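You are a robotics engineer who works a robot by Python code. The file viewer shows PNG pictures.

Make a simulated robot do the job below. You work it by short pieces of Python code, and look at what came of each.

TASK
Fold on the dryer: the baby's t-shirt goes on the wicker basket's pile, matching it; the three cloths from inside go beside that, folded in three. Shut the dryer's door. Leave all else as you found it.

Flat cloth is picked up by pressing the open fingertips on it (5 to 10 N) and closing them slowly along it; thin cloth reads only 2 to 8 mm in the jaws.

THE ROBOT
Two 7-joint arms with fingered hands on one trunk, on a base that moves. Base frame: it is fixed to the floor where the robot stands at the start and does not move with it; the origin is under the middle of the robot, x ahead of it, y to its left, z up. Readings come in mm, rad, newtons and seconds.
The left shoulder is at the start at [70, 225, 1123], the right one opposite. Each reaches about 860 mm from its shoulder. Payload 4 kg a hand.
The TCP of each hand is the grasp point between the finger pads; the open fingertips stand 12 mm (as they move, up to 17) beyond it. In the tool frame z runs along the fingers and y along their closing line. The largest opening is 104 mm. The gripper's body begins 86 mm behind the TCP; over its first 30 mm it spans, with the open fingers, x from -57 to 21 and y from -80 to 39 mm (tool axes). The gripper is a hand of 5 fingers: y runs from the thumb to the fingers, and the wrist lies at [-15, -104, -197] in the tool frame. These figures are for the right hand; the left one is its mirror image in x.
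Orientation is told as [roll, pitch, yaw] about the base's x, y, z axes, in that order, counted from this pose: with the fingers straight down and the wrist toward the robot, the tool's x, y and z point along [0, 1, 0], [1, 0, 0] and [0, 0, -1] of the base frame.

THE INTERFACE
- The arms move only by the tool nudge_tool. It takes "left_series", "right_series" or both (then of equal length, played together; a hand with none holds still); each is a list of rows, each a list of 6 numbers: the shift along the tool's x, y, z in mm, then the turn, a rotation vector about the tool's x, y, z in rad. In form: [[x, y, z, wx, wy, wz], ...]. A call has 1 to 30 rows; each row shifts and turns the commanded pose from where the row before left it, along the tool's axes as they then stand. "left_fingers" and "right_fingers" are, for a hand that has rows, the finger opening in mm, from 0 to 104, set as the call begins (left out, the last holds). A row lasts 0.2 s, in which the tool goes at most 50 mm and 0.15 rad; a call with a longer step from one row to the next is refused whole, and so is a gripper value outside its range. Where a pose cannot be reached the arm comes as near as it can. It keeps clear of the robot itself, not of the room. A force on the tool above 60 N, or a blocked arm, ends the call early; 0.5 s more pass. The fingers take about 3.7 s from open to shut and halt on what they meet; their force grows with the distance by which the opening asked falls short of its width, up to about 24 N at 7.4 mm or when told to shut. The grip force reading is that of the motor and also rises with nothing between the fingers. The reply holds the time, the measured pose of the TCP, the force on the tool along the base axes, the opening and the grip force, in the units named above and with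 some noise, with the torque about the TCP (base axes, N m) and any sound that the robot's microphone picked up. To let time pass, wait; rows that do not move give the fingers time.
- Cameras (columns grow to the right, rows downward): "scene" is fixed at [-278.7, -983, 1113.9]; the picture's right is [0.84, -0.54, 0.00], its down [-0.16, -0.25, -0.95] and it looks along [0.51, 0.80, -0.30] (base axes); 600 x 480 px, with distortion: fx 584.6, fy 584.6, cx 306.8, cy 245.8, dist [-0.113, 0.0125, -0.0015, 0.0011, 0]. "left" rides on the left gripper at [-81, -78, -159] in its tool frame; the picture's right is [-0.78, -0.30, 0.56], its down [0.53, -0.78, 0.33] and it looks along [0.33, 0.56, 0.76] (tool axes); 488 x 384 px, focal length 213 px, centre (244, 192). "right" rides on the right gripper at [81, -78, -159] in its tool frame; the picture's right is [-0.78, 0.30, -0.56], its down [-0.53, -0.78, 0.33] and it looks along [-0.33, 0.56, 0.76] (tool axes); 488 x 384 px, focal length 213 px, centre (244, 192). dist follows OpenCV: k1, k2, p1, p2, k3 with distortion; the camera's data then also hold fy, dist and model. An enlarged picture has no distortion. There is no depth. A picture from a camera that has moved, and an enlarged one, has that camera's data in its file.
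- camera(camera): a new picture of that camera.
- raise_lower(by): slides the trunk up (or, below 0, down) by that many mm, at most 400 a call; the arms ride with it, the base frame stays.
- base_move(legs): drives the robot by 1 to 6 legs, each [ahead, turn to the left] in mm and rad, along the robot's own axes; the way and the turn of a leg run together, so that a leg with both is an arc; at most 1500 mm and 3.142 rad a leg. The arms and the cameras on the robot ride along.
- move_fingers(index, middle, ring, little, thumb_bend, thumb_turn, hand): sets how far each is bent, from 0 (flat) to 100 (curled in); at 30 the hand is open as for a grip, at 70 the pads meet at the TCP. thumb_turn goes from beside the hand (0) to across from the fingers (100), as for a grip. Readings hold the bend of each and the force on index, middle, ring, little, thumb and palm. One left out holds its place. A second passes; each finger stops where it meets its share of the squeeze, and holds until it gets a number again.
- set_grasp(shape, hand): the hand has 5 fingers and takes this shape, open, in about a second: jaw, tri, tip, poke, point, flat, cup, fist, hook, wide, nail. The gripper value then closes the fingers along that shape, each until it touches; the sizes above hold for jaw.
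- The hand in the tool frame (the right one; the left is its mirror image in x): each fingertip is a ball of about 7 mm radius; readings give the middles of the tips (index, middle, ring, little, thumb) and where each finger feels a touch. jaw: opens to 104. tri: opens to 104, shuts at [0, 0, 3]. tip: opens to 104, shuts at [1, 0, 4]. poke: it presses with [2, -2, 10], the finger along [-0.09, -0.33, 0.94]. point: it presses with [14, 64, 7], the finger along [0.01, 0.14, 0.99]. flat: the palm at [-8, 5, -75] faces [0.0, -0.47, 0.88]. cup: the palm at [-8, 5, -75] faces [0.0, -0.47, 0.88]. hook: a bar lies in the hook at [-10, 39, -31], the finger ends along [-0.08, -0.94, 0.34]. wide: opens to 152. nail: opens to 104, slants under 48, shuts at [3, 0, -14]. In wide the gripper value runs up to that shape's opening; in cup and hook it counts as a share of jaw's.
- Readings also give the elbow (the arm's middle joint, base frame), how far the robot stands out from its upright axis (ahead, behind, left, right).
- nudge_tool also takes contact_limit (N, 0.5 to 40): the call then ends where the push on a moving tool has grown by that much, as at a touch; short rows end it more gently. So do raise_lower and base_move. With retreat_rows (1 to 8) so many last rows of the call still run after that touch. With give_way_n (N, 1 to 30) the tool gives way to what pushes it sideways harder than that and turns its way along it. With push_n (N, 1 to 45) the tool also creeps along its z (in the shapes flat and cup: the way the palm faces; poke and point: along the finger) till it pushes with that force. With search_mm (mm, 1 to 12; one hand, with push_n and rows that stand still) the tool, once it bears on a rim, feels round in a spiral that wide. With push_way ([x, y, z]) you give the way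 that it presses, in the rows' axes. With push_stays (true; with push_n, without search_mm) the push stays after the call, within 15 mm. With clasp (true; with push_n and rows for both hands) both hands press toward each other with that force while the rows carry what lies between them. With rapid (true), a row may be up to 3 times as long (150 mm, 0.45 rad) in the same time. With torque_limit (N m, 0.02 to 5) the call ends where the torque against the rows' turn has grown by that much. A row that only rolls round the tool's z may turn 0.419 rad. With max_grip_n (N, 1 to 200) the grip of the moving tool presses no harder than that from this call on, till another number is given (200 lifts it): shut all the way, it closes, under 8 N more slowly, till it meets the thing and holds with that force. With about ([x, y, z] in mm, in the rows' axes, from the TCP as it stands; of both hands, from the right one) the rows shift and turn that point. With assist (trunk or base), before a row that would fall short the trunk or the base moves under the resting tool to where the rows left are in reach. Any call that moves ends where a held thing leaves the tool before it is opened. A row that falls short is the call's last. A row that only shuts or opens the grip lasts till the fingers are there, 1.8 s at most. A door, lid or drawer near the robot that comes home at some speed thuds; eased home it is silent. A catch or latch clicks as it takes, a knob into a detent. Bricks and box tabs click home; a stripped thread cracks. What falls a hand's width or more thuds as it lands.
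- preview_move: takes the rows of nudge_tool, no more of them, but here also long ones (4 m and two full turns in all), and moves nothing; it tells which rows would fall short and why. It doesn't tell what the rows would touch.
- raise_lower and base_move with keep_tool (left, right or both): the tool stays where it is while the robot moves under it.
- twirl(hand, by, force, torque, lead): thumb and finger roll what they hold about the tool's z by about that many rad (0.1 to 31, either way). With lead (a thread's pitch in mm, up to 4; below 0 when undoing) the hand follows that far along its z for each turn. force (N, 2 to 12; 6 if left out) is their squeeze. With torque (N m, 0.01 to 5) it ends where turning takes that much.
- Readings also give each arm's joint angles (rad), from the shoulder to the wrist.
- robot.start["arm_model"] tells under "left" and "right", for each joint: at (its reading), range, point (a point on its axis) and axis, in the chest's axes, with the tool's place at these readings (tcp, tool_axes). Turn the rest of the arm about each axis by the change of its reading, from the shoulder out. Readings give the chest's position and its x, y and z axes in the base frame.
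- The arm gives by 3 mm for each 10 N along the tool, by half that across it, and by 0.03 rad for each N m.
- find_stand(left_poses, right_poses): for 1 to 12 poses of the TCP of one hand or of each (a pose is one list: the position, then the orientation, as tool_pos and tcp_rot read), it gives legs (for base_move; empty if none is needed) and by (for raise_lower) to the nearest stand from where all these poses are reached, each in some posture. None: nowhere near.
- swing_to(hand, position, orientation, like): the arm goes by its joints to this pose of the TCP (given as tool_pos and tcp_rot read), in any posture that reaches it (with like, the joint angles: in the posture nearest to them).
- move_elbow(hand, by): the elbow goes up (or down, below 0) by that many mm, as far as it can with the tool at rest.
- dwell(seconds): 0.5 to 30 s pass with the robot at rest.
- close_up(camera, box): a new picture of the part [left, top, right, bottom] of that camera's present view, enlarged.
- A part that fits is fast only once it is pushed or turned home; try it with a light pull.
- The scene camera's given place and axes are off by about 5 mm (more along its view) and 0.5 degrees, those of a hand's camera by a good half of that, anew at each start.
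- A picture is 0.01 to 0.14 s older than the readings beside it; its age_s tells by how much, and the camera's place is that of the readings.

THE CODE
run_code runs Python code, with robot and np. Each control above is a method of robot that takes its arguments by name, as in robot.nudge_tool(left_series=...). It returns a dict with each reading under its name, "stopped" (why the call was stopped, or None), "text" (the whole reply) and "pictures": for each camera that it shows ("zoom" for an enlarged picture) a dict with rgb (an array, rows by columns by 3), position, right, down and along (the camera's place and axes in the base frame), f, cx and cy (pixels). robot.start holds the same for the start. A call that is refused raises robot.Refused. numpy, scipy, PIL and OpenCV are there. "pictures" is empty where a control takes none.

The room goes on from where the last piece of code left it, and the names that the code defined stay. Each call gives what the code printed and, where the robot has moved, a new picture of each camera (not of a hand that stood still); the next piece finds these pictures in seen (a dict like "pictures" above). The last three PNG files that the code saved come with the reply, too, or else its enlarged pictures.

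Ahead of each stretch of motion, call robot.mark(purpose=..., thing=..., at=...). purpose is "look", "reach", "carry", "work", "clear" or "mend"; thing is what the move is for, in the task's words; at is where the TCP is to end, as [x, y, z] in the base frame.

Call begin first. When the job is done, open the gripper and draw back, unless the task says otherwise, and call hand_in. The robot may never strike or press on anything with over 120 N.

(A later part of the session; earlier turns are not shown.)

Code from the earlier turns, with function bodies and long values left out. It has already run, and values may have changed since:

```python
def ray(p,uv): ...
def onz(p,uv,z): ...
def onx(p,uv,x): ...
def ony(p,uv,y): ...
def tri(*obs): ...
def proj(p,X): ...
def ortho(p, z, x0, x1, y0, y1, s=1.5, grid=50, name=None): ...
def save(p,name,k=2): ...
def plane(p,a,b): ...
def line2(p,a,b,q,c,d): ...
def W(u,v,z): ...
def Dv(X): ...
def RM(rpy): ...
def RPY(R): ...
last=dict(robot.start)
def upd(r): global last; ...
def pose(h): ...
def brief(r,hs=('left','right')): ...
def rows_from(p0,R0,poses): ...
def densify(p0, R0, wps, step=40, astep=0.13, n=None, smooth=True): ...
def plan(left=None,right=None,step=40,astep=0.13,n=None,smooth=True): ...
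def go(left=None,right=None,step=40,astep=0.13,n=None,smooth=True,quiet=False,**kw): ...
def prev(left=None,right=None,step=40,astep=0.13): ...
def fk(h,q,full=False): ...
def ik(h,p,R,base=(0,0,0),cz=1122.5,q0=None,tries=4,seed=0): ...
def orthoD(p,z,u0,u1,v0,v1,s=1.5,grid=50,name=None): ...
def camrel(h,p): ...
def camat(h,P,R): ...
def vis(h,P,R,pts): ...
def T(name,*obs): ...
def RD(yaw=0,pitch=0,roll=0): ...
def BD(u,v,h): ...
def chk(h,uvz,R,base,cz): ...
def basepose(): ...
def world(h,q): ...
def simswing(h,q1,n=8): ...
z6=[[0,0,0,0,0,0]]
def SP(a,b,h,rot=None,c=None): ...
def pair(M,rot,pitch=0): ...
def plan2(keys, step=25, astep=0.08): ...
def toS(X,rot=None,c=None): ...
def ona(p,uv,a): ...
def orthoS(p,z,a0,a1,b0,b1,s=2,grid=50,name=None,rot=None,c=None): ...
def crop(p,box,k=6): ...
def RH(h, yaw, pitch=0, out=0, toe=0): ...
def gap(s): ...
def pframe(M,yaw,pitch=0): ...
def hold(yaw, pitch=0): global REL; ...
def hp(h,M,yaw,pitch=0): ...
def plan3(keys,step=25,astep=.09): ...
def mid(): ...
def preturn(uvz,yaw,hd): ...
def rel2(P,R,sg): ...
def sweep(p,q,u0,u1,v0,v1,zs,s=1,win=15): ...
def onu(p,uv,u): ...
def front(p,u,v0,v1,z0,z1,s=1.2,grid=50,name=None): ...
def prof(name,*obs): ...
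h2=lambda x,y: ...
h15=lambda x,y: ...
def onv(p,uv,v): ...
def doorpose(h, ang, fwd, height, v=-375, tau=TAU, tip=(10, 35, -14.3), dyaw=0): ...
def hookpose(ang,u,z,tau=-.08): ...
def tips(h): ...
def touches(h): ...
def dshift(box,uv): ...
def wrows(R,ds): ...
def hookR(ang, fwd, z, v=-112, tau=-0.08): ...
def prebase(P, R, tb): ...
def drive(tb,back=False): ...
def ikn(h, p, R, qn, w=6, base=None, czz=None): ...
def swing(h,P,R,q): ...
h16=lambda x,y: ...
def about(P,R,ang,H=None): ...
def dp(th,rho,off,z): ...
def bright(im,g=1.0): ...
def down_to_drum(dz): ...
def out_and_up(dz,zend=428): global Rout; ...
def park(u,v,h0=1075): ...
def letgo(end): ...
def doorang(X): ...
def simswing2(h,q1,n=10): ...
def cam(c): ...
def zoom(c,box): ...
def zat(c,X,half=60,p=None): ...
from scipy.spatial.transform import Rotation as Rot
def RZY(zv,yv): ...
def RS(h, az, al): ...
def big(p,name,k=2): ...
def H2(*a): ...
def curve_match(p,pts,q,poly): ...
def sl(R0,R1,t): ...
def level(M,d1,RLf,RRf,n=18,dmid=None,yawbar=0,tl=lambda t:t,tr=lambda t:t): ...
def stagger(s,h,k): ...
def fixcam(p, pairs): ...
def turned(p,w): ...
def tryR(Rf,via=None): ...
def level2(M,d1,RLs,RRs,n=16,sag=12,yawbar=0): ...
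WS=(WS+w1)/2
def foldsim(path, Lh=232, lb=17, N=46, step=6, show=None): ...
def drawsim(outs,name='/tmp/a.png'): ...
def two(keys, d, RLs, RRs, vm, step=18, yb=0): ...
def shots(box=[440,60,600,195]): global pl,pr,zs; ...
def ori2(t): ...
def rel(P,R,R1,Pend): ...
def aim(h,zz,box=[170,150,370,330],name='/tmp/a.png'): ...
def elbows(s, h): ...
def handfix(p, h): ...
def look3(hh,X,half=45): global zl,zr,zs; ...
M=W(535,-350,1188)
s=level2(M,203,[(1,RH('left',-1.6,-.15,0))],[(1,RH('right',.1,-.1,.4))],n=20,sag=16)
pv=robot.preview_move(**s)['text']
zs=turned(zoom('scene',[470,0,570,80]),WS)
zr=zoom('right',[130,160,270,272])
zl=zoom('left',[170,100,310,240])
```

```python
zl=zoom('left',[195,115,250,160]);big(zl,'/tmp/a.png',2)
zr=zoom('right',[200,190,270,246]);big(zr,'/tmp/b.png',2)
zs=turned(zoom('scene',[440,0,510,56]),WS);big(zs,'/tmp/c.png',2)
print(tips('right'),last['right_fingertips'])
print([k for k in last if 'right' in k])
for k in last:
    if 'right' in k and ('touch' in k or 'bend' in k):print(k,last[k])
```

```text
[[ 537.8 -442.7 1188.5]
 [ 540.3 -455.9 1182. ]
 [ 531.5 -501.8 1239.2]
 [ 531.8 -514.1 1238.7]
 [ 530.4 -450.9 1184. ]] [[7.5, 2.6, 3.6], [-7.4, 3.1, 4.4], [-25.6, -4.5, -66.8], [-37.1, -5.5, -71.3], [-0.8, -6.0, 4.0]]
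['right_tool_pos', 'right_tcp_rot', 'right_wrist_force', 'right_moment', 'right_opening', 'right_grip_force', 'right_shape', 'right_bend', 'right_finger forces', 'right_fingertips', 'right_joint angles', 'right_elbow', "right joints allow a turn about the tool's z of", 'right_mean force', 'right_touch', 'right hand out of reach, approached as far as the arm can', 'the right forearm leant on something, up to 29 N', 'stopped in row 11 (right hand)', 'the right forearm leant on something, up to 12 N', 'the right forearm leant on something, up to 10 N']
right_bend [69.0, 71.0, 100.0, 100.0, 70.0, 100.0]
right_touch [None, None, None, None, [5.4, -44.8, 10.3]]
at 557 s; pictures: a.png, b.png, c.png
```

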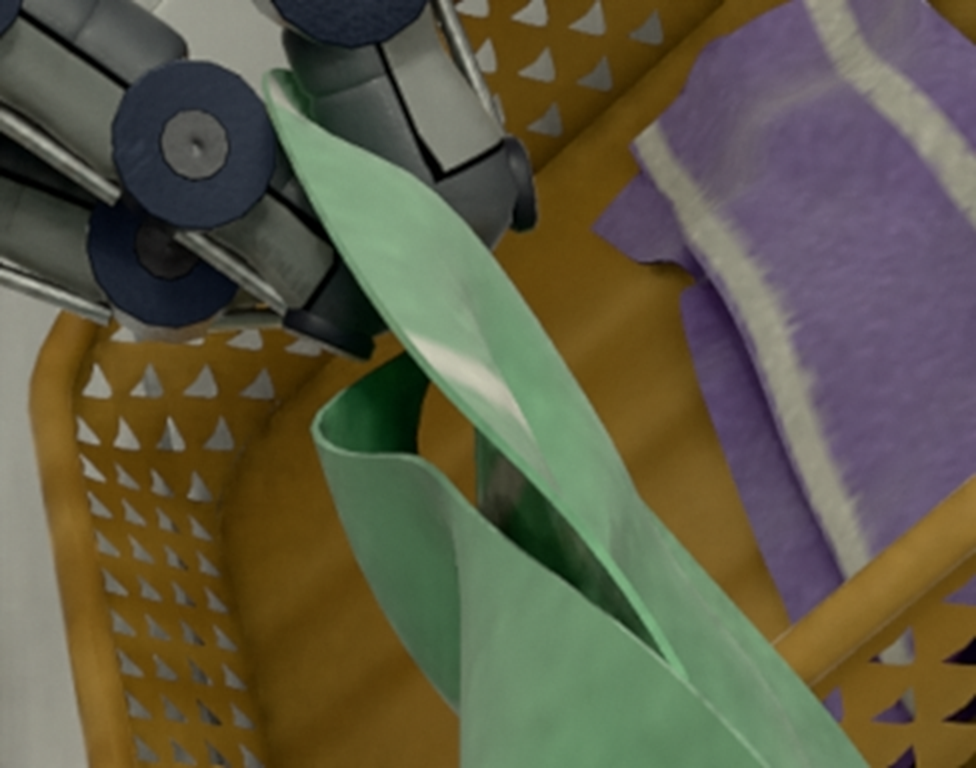

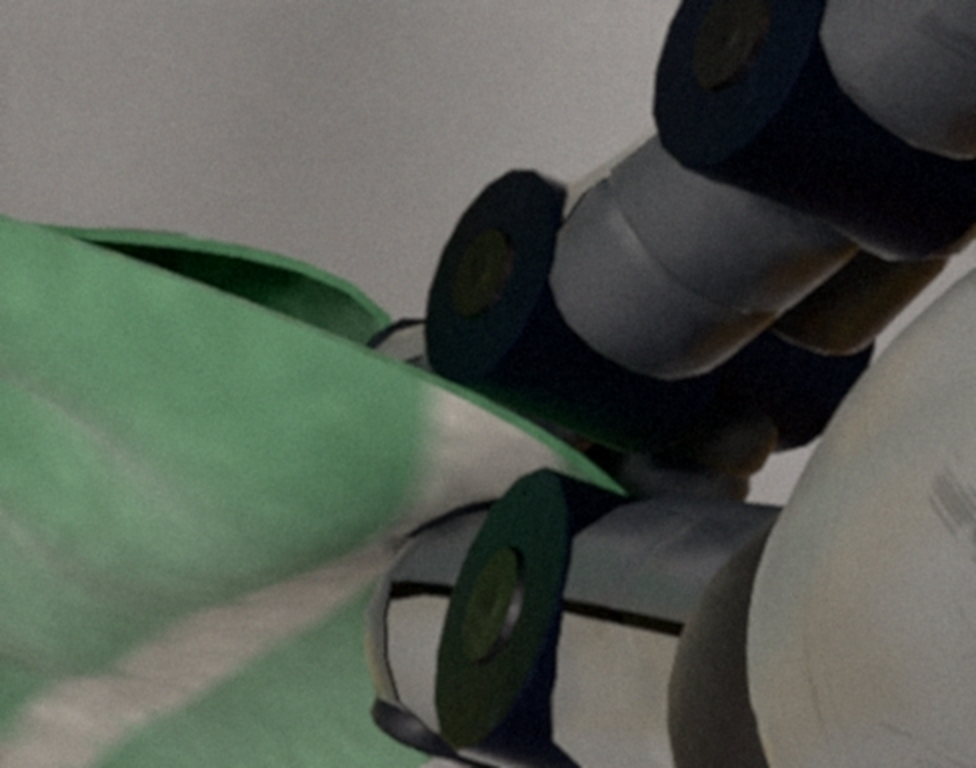

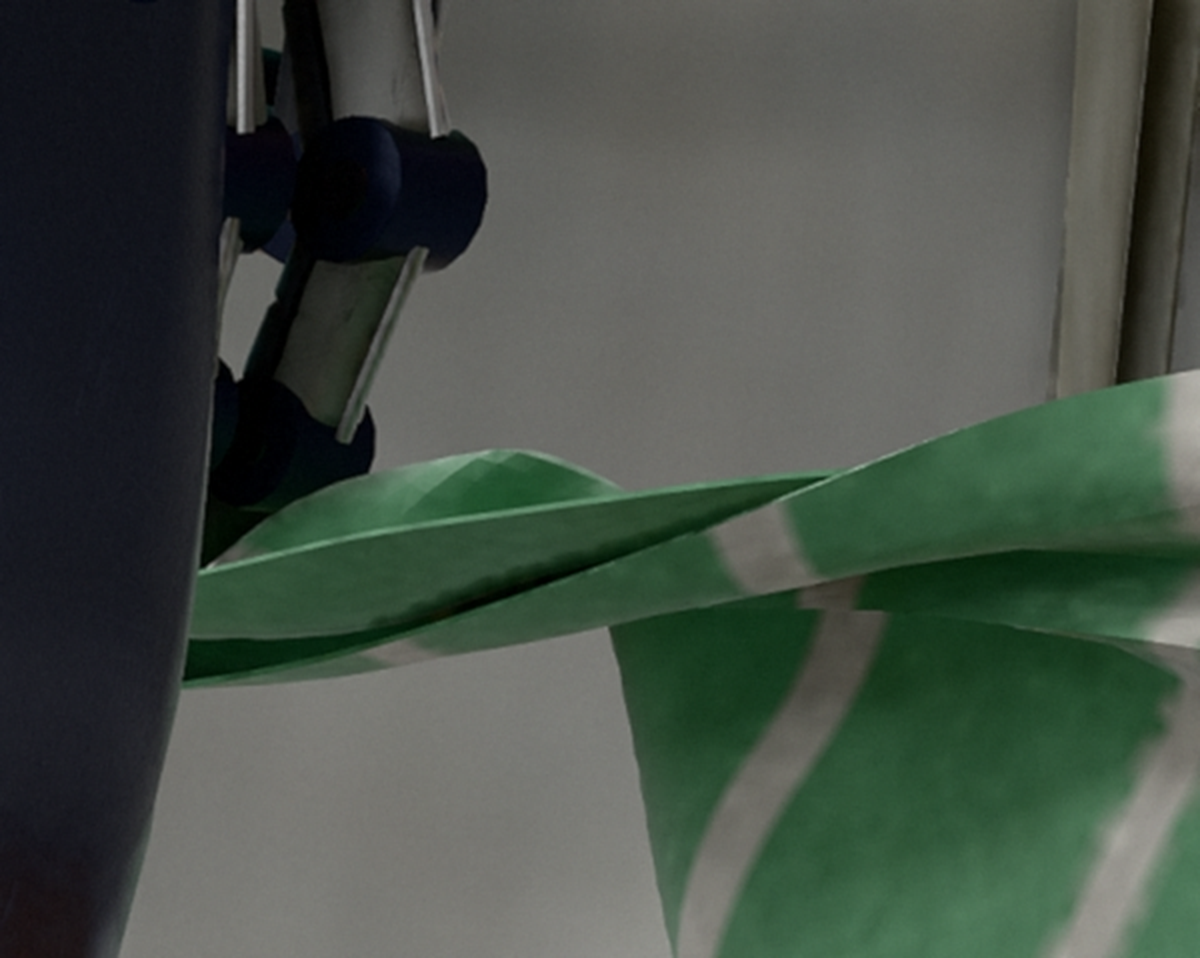

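```python
zl2=handfix(zl,'left');zr2=handfix(zr,'right')
print('flap edge');curve_match(zr2,[(100,228),(200,232),(300,258),(360,290),(388,318)],zl2,[(660,660),(560,575),(470,500),(420,458),(325,450),(315,420),(350,385),(410,352)])
print('front edge');curve_match(zr2,[(100,245),(200,283),(300,322),(420,372),(520,418),(620,488)],zl2,[(680,680),(600,540),(480,425),(410,350),(330,230),(265,90),(290,72)])
P,R=pose('right')
for t in tips('right')[[0,1,4]]: print(t,proj(zl2,W(*t))*2,proj(zr2,W(*t))*2)
```

```text
flap edge
(100, 228) [ 540.  -415.9 1188.1] [0.0, 0.0]
(200, 232) [ 547.2 -420.7 1181.8] [0.0, 0.0]
(300, 258) [ 549.6 -427.6 1180.5] [0.1, 0.1]
(360, 290) [ 550.6 -432.3 1178.7] [0.0, 0.0]
(388, 318) [ 550.2 -435.  1177.9] [0.0, 0.0]
front edge
(100, 245) [ 532.7 -418.7 1198.1] [0.0, 0.0]
(200, 283) [ 533.3 -425.4 1198.3] [0.0, 0.0]
(300, 322) [ 534.  -432.2 1198.3] [0.0, 0.0]
(420, 372) [ 535.1 -440.3 1197.4] [0.0, 0.0]
(520, 418) [ 536.5 -447.3 1195.4] [0.0, 0.0]
(620, 488) [ 540.8 -455.1 1186. ] [0.0, 0.0]
[ 537.8 -442.7 1188.5] [[328.446 205.521]] [[443.468 424.422]]
[ 540.3 -455.9 1182. ] [[338.602 198.848]] [[612.994 527.086]]
[ 530.4 -450.9 1184. ] [[409.841 140.042]] [[496.968 598.472]]
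at 557 s; pictures: none, as the robot has not moved
```

```python
robot.mark(purpose='mend',thing='green cloth',at=list(pose('right')[0]))
r=upd(robot.move_fingers(index=57,hand='right'));brief(r,['right']);print(last['right_fingertips'],last['right_bend'])
shots([420,0,600,180])
zl=zoom('left',[170,100,310,240]);big(zl,'/tmp/a.png',2)
```

```text
t 558.3 stopped None
right [ 610.2 -343.9 1188.2] D [ 535.6 -451.3 1188.2] [ 0.405 -0.1    0.288] F [1.1, -1.2, 0.5] open 0.8 grip 0.1 ff [0.0, 0.0, 0.0, 0.1, 0.0, 0.1] elb [463.0, -770.0, 1386.1]
[[6.3, 16.4, 6.5], [-6.9, 3.6, 4.8], [-25.6, -4.5, -66.8], [-37.1, -5.5, -71.3], [4.3, 1.5, 2.5]] [61.0, 71.0, 100.0, 100.0, 70.0, 100.0]
at 559 s; pictures: scene, right, c.png, b.png, a.png
```

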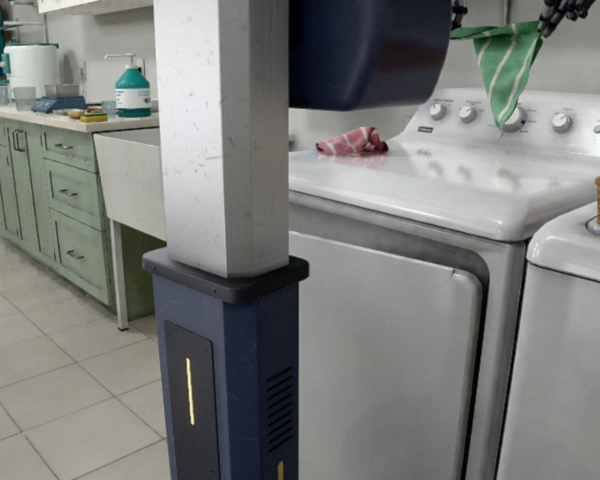

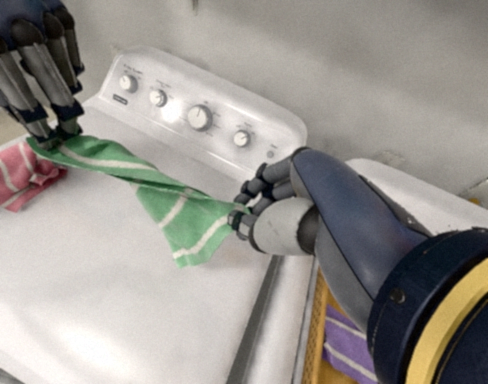

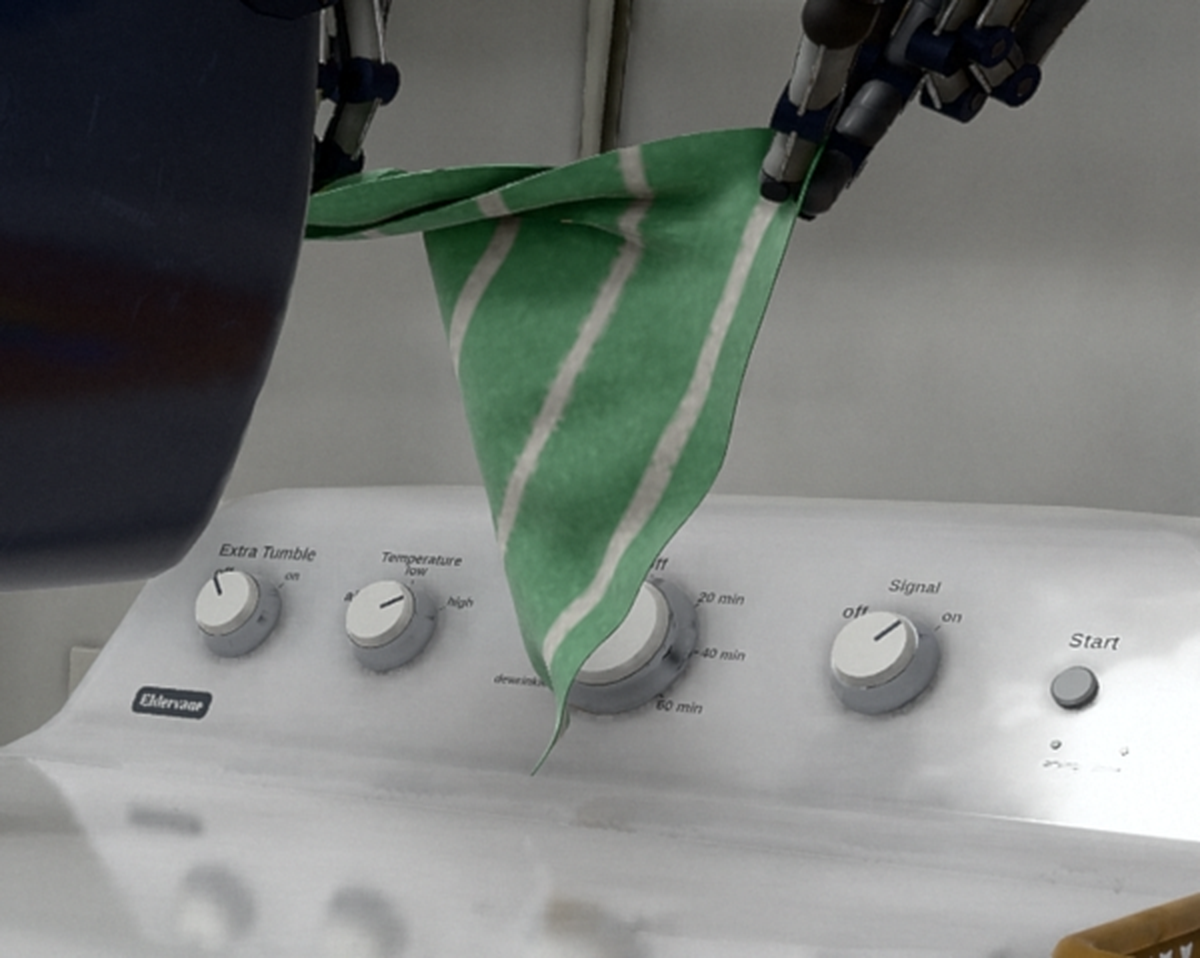

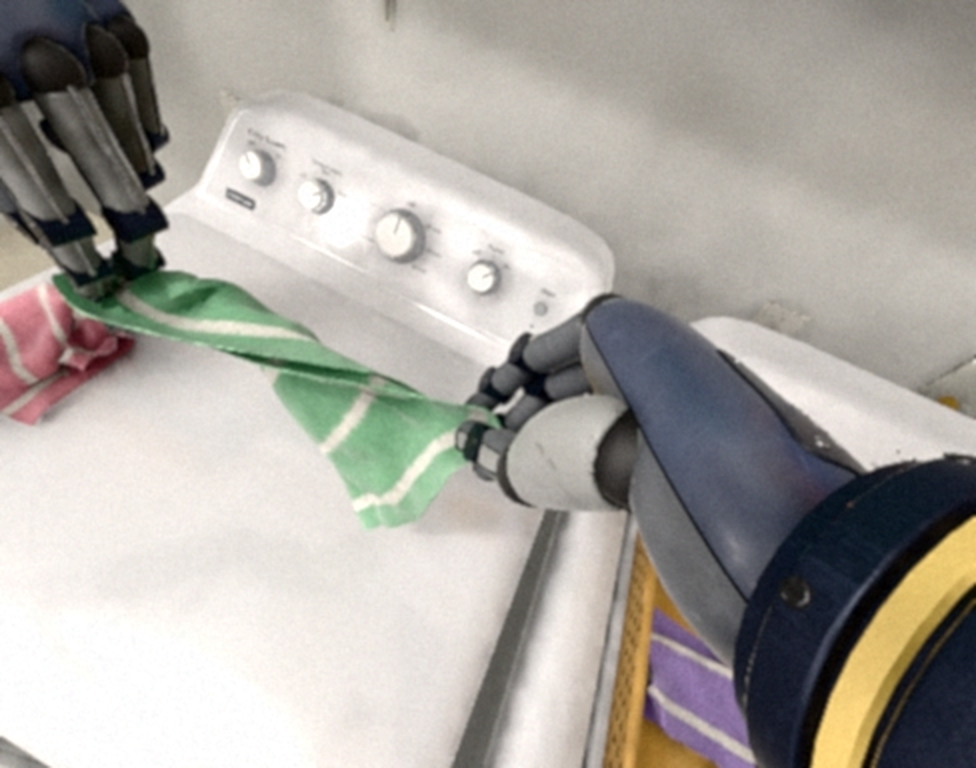

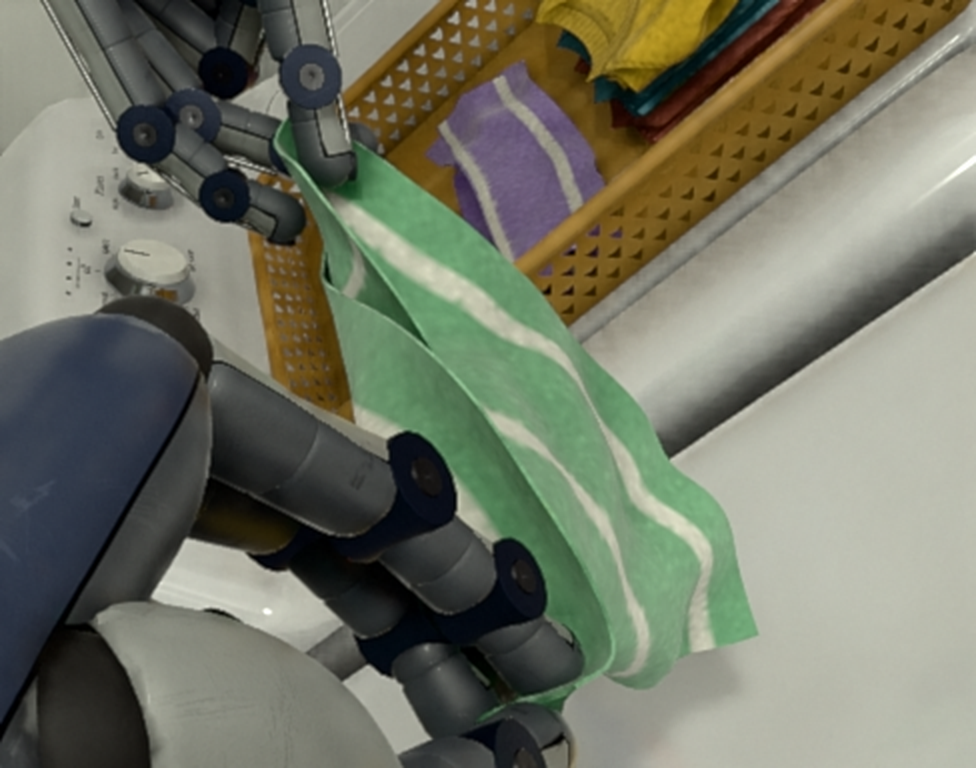

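```python
def bar2(PL1,PR1,RL1,RR1,n=18,sag=10):
    (PL,RL0),(PR,RR0)=pose('left'),pose('right')
    M0=(PL+PR)/2;e0=PL-PR;d0=np.linalg.norm(e0);e0=e0/d0;M=(PL1+PR1)/2;e1=PL1-PR1;d1=np.linalg.norm(e1);e1=e1/d1
    ax=np.cross(e0,e1);an=np.arctan2(np.linalg.norm(ax),e0@e1);ax/=np.linalg.norm(ax);L=[];Rr=[]
    for k in range(1,n+1):
        t0=k/n;t=.5*t0+.5*(3*t0*t0-2*t0**3)
        e=Rot.from_rotvec(ax*an*t).apply(e0);d=d0+(d1-d0)*t-(sag*np.sin(np.pi*t)**.7 if k<n else 0);m=M0+(M-M0)*t
        L.append((m+e*d/2,sl(RL0,RL1,t0)));Rr.append((m-e*d/2,sl(RR0,RR1,t0)))
    return {'left_series':rows_from(PL,RL0,L),'right_series':rows_from(PR,RR0,Rr)}
for yl,PLt in [(1.05,W(560,-280,1275)),(.8,W(560,-280,1275)),(1.05,W(600,-250,1275))]:
    s=bar2(PLt,PLt+W(-45,-75,-170),RH('left',yl,-.2,0),RS('right',1.3,1.2),n=21)
    print(yl,gap(s));print(robot.preview_move(**s)['text'][:200]);elbows(s,'right');elbows(s,'left')
```

```text
1.05 [133. 132. 133. 134. 137. 140. 144. 146. 131. 117. 105.  96.  91.  91.  96. 106. 119. 131. 132. 136. 141.]
every row is in reach
left fingertips at the last pose, as now bent (base frame): [[614.0, -166.0, 1273.0], [597.0, -160.0, 1275.0], [573.0, -179.0, 1339.0], [562.0, -177.0, 1343.0], [603.0, -177.0, 1
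right margin 0.06 err 0.0 lowest elbow 1224 end q [ 1.46  0.77 -1.8   2.27 -0.03 -1.    2.94] [ 366. -814. 1224.]
left margin 0.06 err 0.1 lowest elbow 1263 end q [ 2.2   0.11 -1.83  1.39  1.46 -1.95  1.98] [ 313. -131. 1446.]
0.8 [133. 132. 133. 134. 135. 138. 142. 146. 146. 132. 120. 110. 103.  99.  99. 103. 111. 121. 134. 140. 143.]
every row is in reach
left fingertips at the last pose, as now bent (base frame): [[615.0, -169.0, 1273.0], [600.0, -160.0, 1275.0], [572.0, -172.0, 1339.0], [561.0, -167.0, 1343.0], [601.0, -177.0, 1
right margin 0.06 err 0.0 lowest elbow 1224 end q [ 1.46  0.77 -1.8   2.27 -0.03 -1.    2.94] [ 366. -814. 1224.]
left margin 0.06 err 0.0 lowest elbow 1263 end q [ 2.08  0.24 -1.62  1.55  1.24 -1.95  1.81] [ 324.  -90. 1413.]
1.05 [133. 132. 133. 134. 137. 140. 144. 146. 131. 117. 105.  96.  91.  91.  96. 106. 119. 131. 132. 136. 141.]
every row is in reach
left fingertips at the last pose, as now bent (base frame): [[648.0, -129.0, 1273.0], [631.0, -124.0, 1275.0], [607.0, -143.0, 1339.0], [595.0, -140.0, 1343.0], [636.0, -141.0, 1
right margin 0.06 err 0.0 lowest elbow 1227 end q [ 1.48  0.66 -1.79  2.1   0.02 -0.93  2.94] [ 386. -783. 1227.]
left margin 0.06 err 0.1 lowest elbow 1263 end q [ 2.1   0.14 -1.76  1.26  1.29 -1.95  1.84] [ 329. -120. 1418.]
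at 559 s; pictures: scene
```

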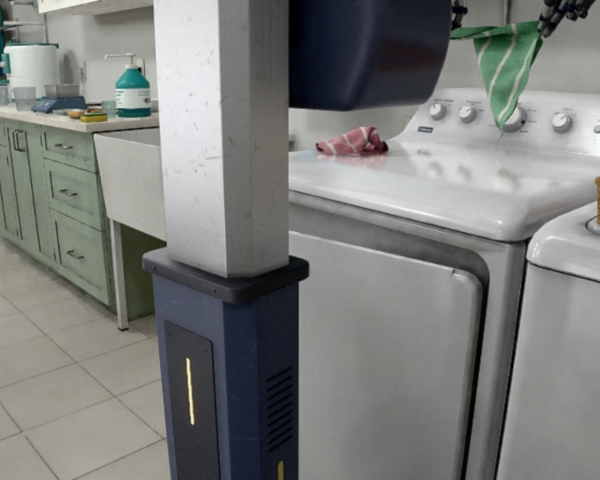

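```python
PLt=W(595,-310,1272);PRt=PLt+W(-45,-95,-160)
s=bar2(PLt,PRt,RH('left',1.05,-.12,0),RS('right',1.3,1.15),n=21)
pv=robot.preview_move(**s)['text'];print(pv[:40],gap(s).min());elbows(s,'right');elbows(s,'left')
if pv.startswith('every') and gap(s).min()>10:
    robot.mark(purpose='mend',thing='green cloth',at=list(PLt))
    r=upd(robot.nudge_tool(**{k:v[:14] for k,v in s.items()}));brief(r)
    if not r['stopped']:
        r=upd(robot.nudge_tool(**{k:v[14:]+z6*3 for k,v in s.items()},right_fingers=30));brief(r)
    shots([420,0,600,180])
```

```text
every row is in reach
left fingertips at 95.0
right margin 0.06 err 0.0 lowest elbow 1266 end q [ 1.65  0.9  -1.94  2.22  0.05 -0.79  2.94] [ 340. -849. 1266.]
left margin 0.06 err 0.1 lowest elbow 1264 end q [ 2.1   0.   -1.75  1.12  1.39 -1.95  1.86] [ 334. -166. 1420.]
t 563.4 stopped None
left [ 621.9 -174.6 1251.3] D [ 578.6 -287.2 1251.3] [-0.01  -0.131  0.351] F [-0.9, 0.1, -0.6] open 3.6 grip 13.9 ff [0.0, 0.0, 0.1, 0.1, 0.0, 0.0] elb [299.0, 35.0, 1391.0]
right [ 613.7 -315.5 1130.2] D [ 544.3 -424.1 1130.2] [ 0.904 -0.066  0.031] F [1.7, -2.5, 2.1] open 3.9 grip 0.0 ff [0.0, 0.0, 0.1, 0.0, 0.0, 0.0] elb [481.0, -788.0, 1286.0]
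t 565.5 stopped None
left [ 642.4 -194.1 1271.7] D [ 595.1 -310.1 1271.7] [ 0.    -0.126  1.237] F [-0.4, 0.5, 1.4] open 3.4 grip 14.3 ff [0.0, 0.0, 0.0, 0.0, 0.0, 0.0] elb [352.0, -108.0, 1430.0]
right [ 615.5 -295.6 1111.9] D [ 549.8 -404.9 1111.9] [ 1.152  0.002 -0.079] F [3.7, 0.0, 3.4] open 31.3 grip 0.0 ff [0.0, 0.0, 0.0, 0.0, 0.0, 0.0] elb [486.0, -781.0, 1223.0]
at 566 s; pictures: scene, right, left, c.png, a.png, b.png
```

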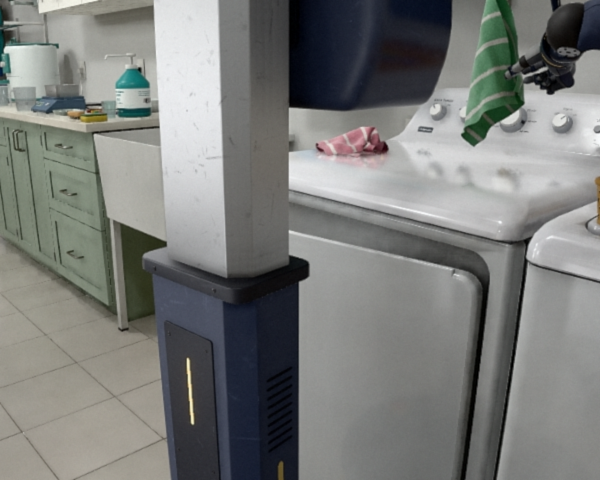

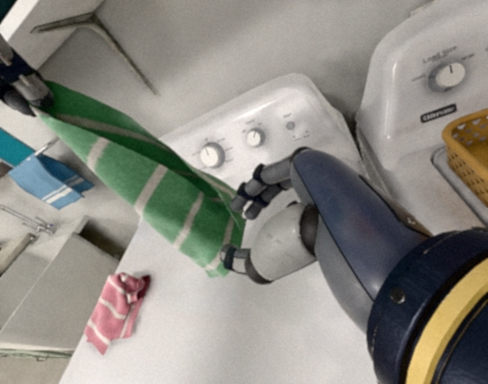

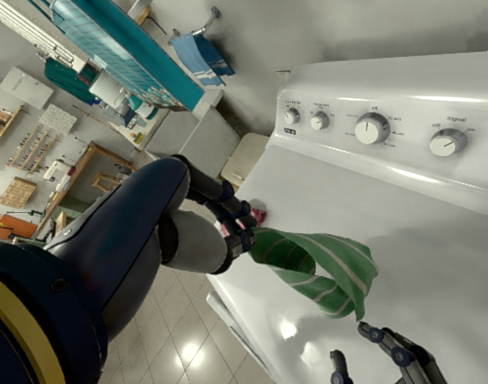

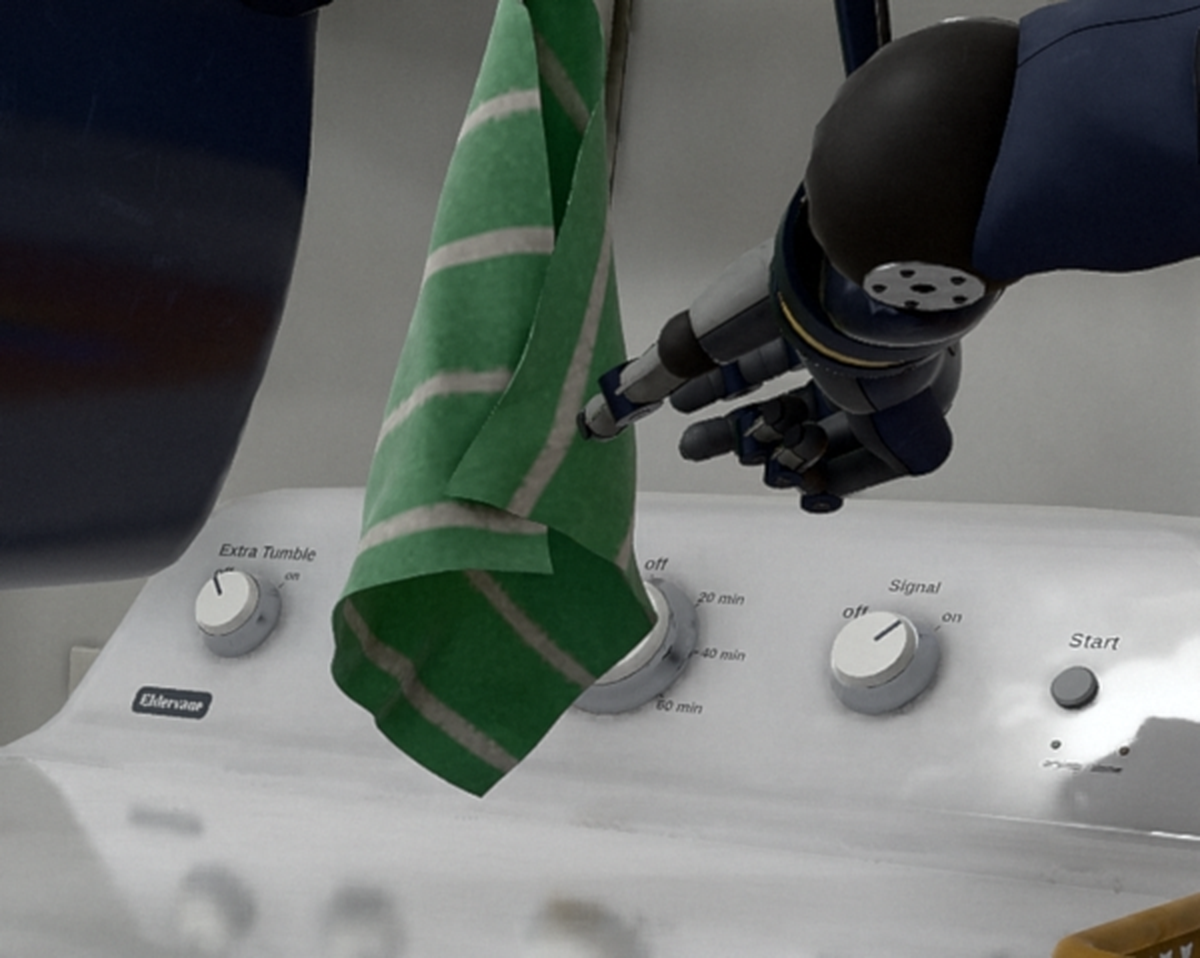

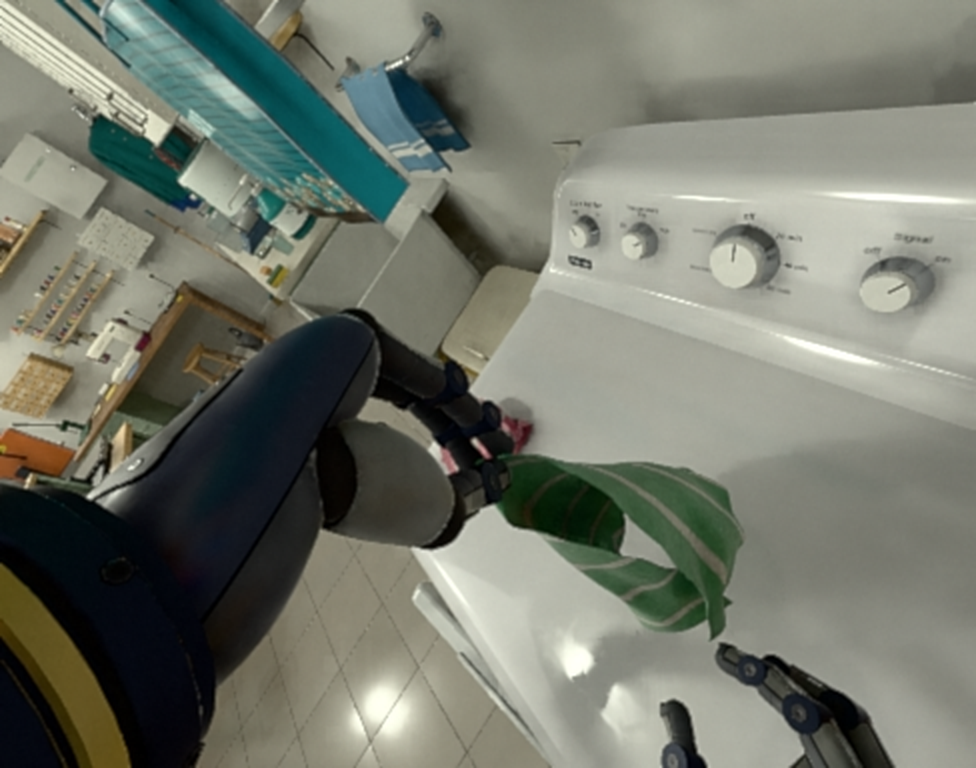

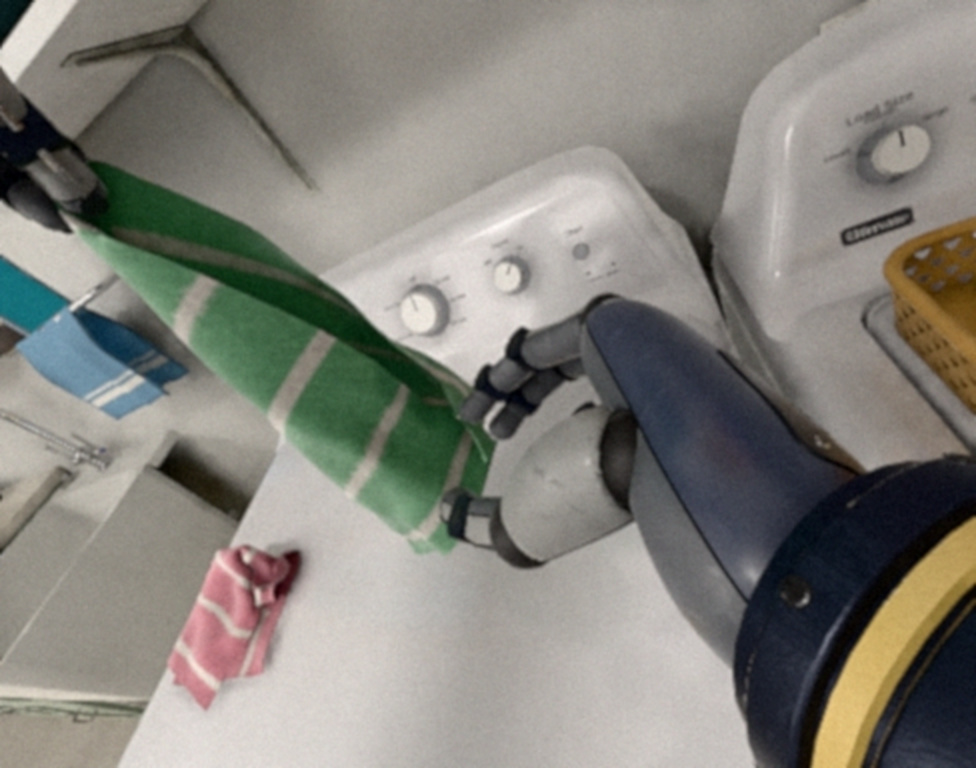

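```python
look3('right',W(550,-350,1085),42)
```

```text
at 569 s; pictures: c.png, b.png, a.png
```

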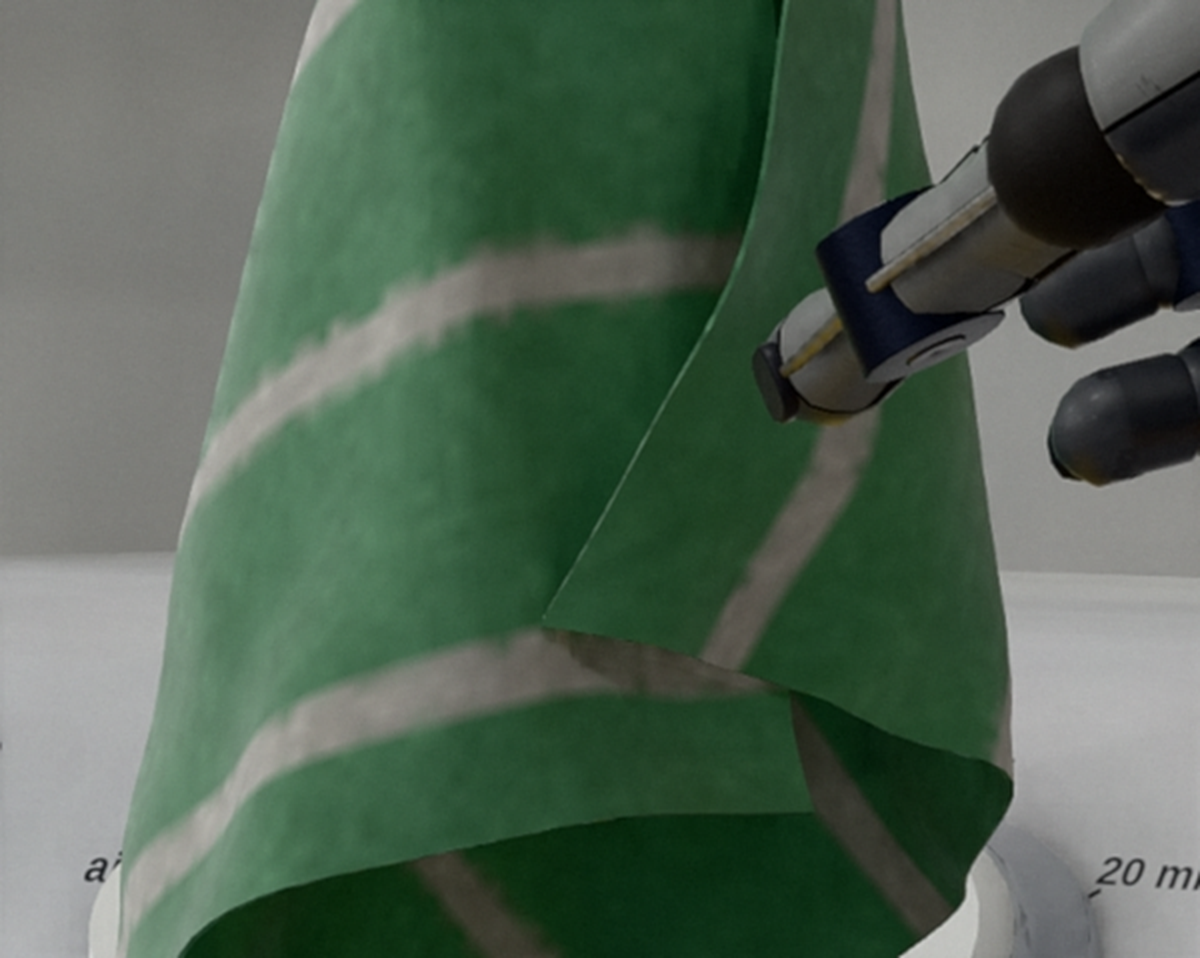

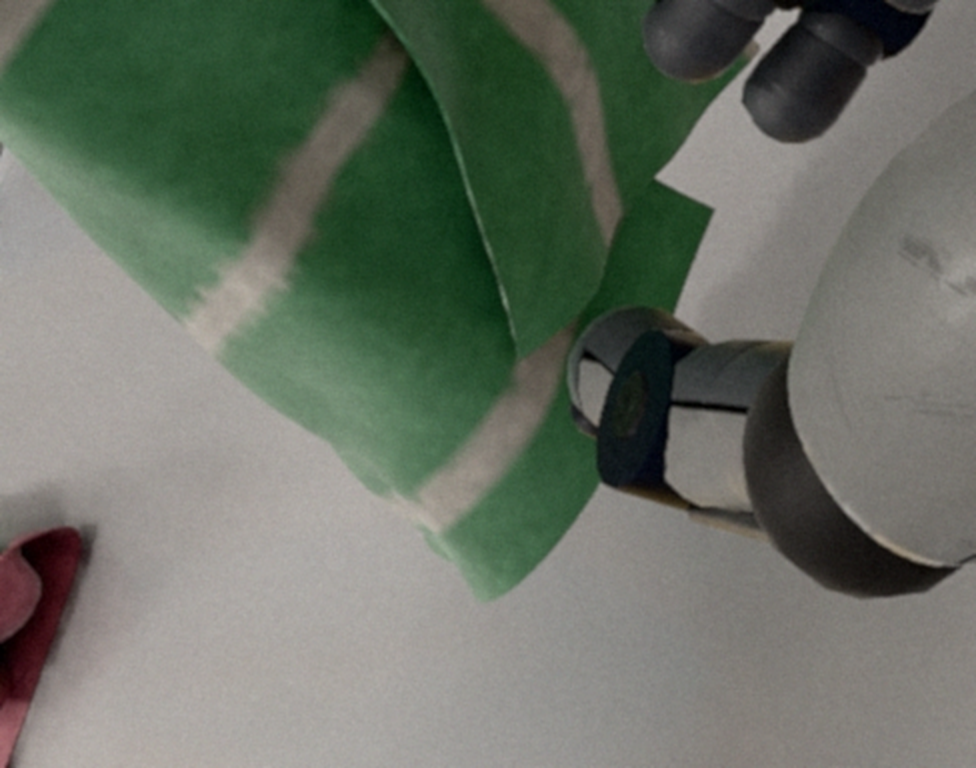

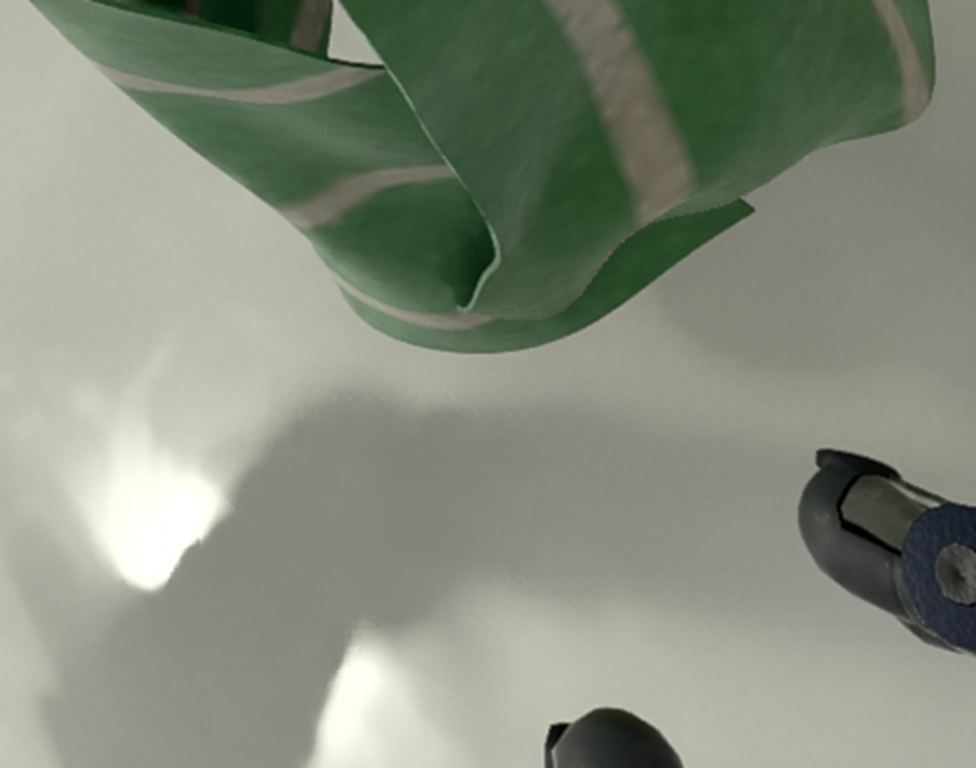

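```python
r=upd(robot.dwell(seconds=3))
pl=cam('left');pr=cam('right')
zs=turned(zoom('scene',[440,20,570,150]),WS);big(zs,'/tmp/c.png')
zr=handfix(zoom('right',[130,140,290,290]),'right');big(zr,'/tmp/b.png')
zl=handfix(zoom('left',[240,210,400,350]),'left');big(zl,'/tmp/a.png')
```

```text
at 575 s; pictures: scene, c.png, b.png, a.png
```

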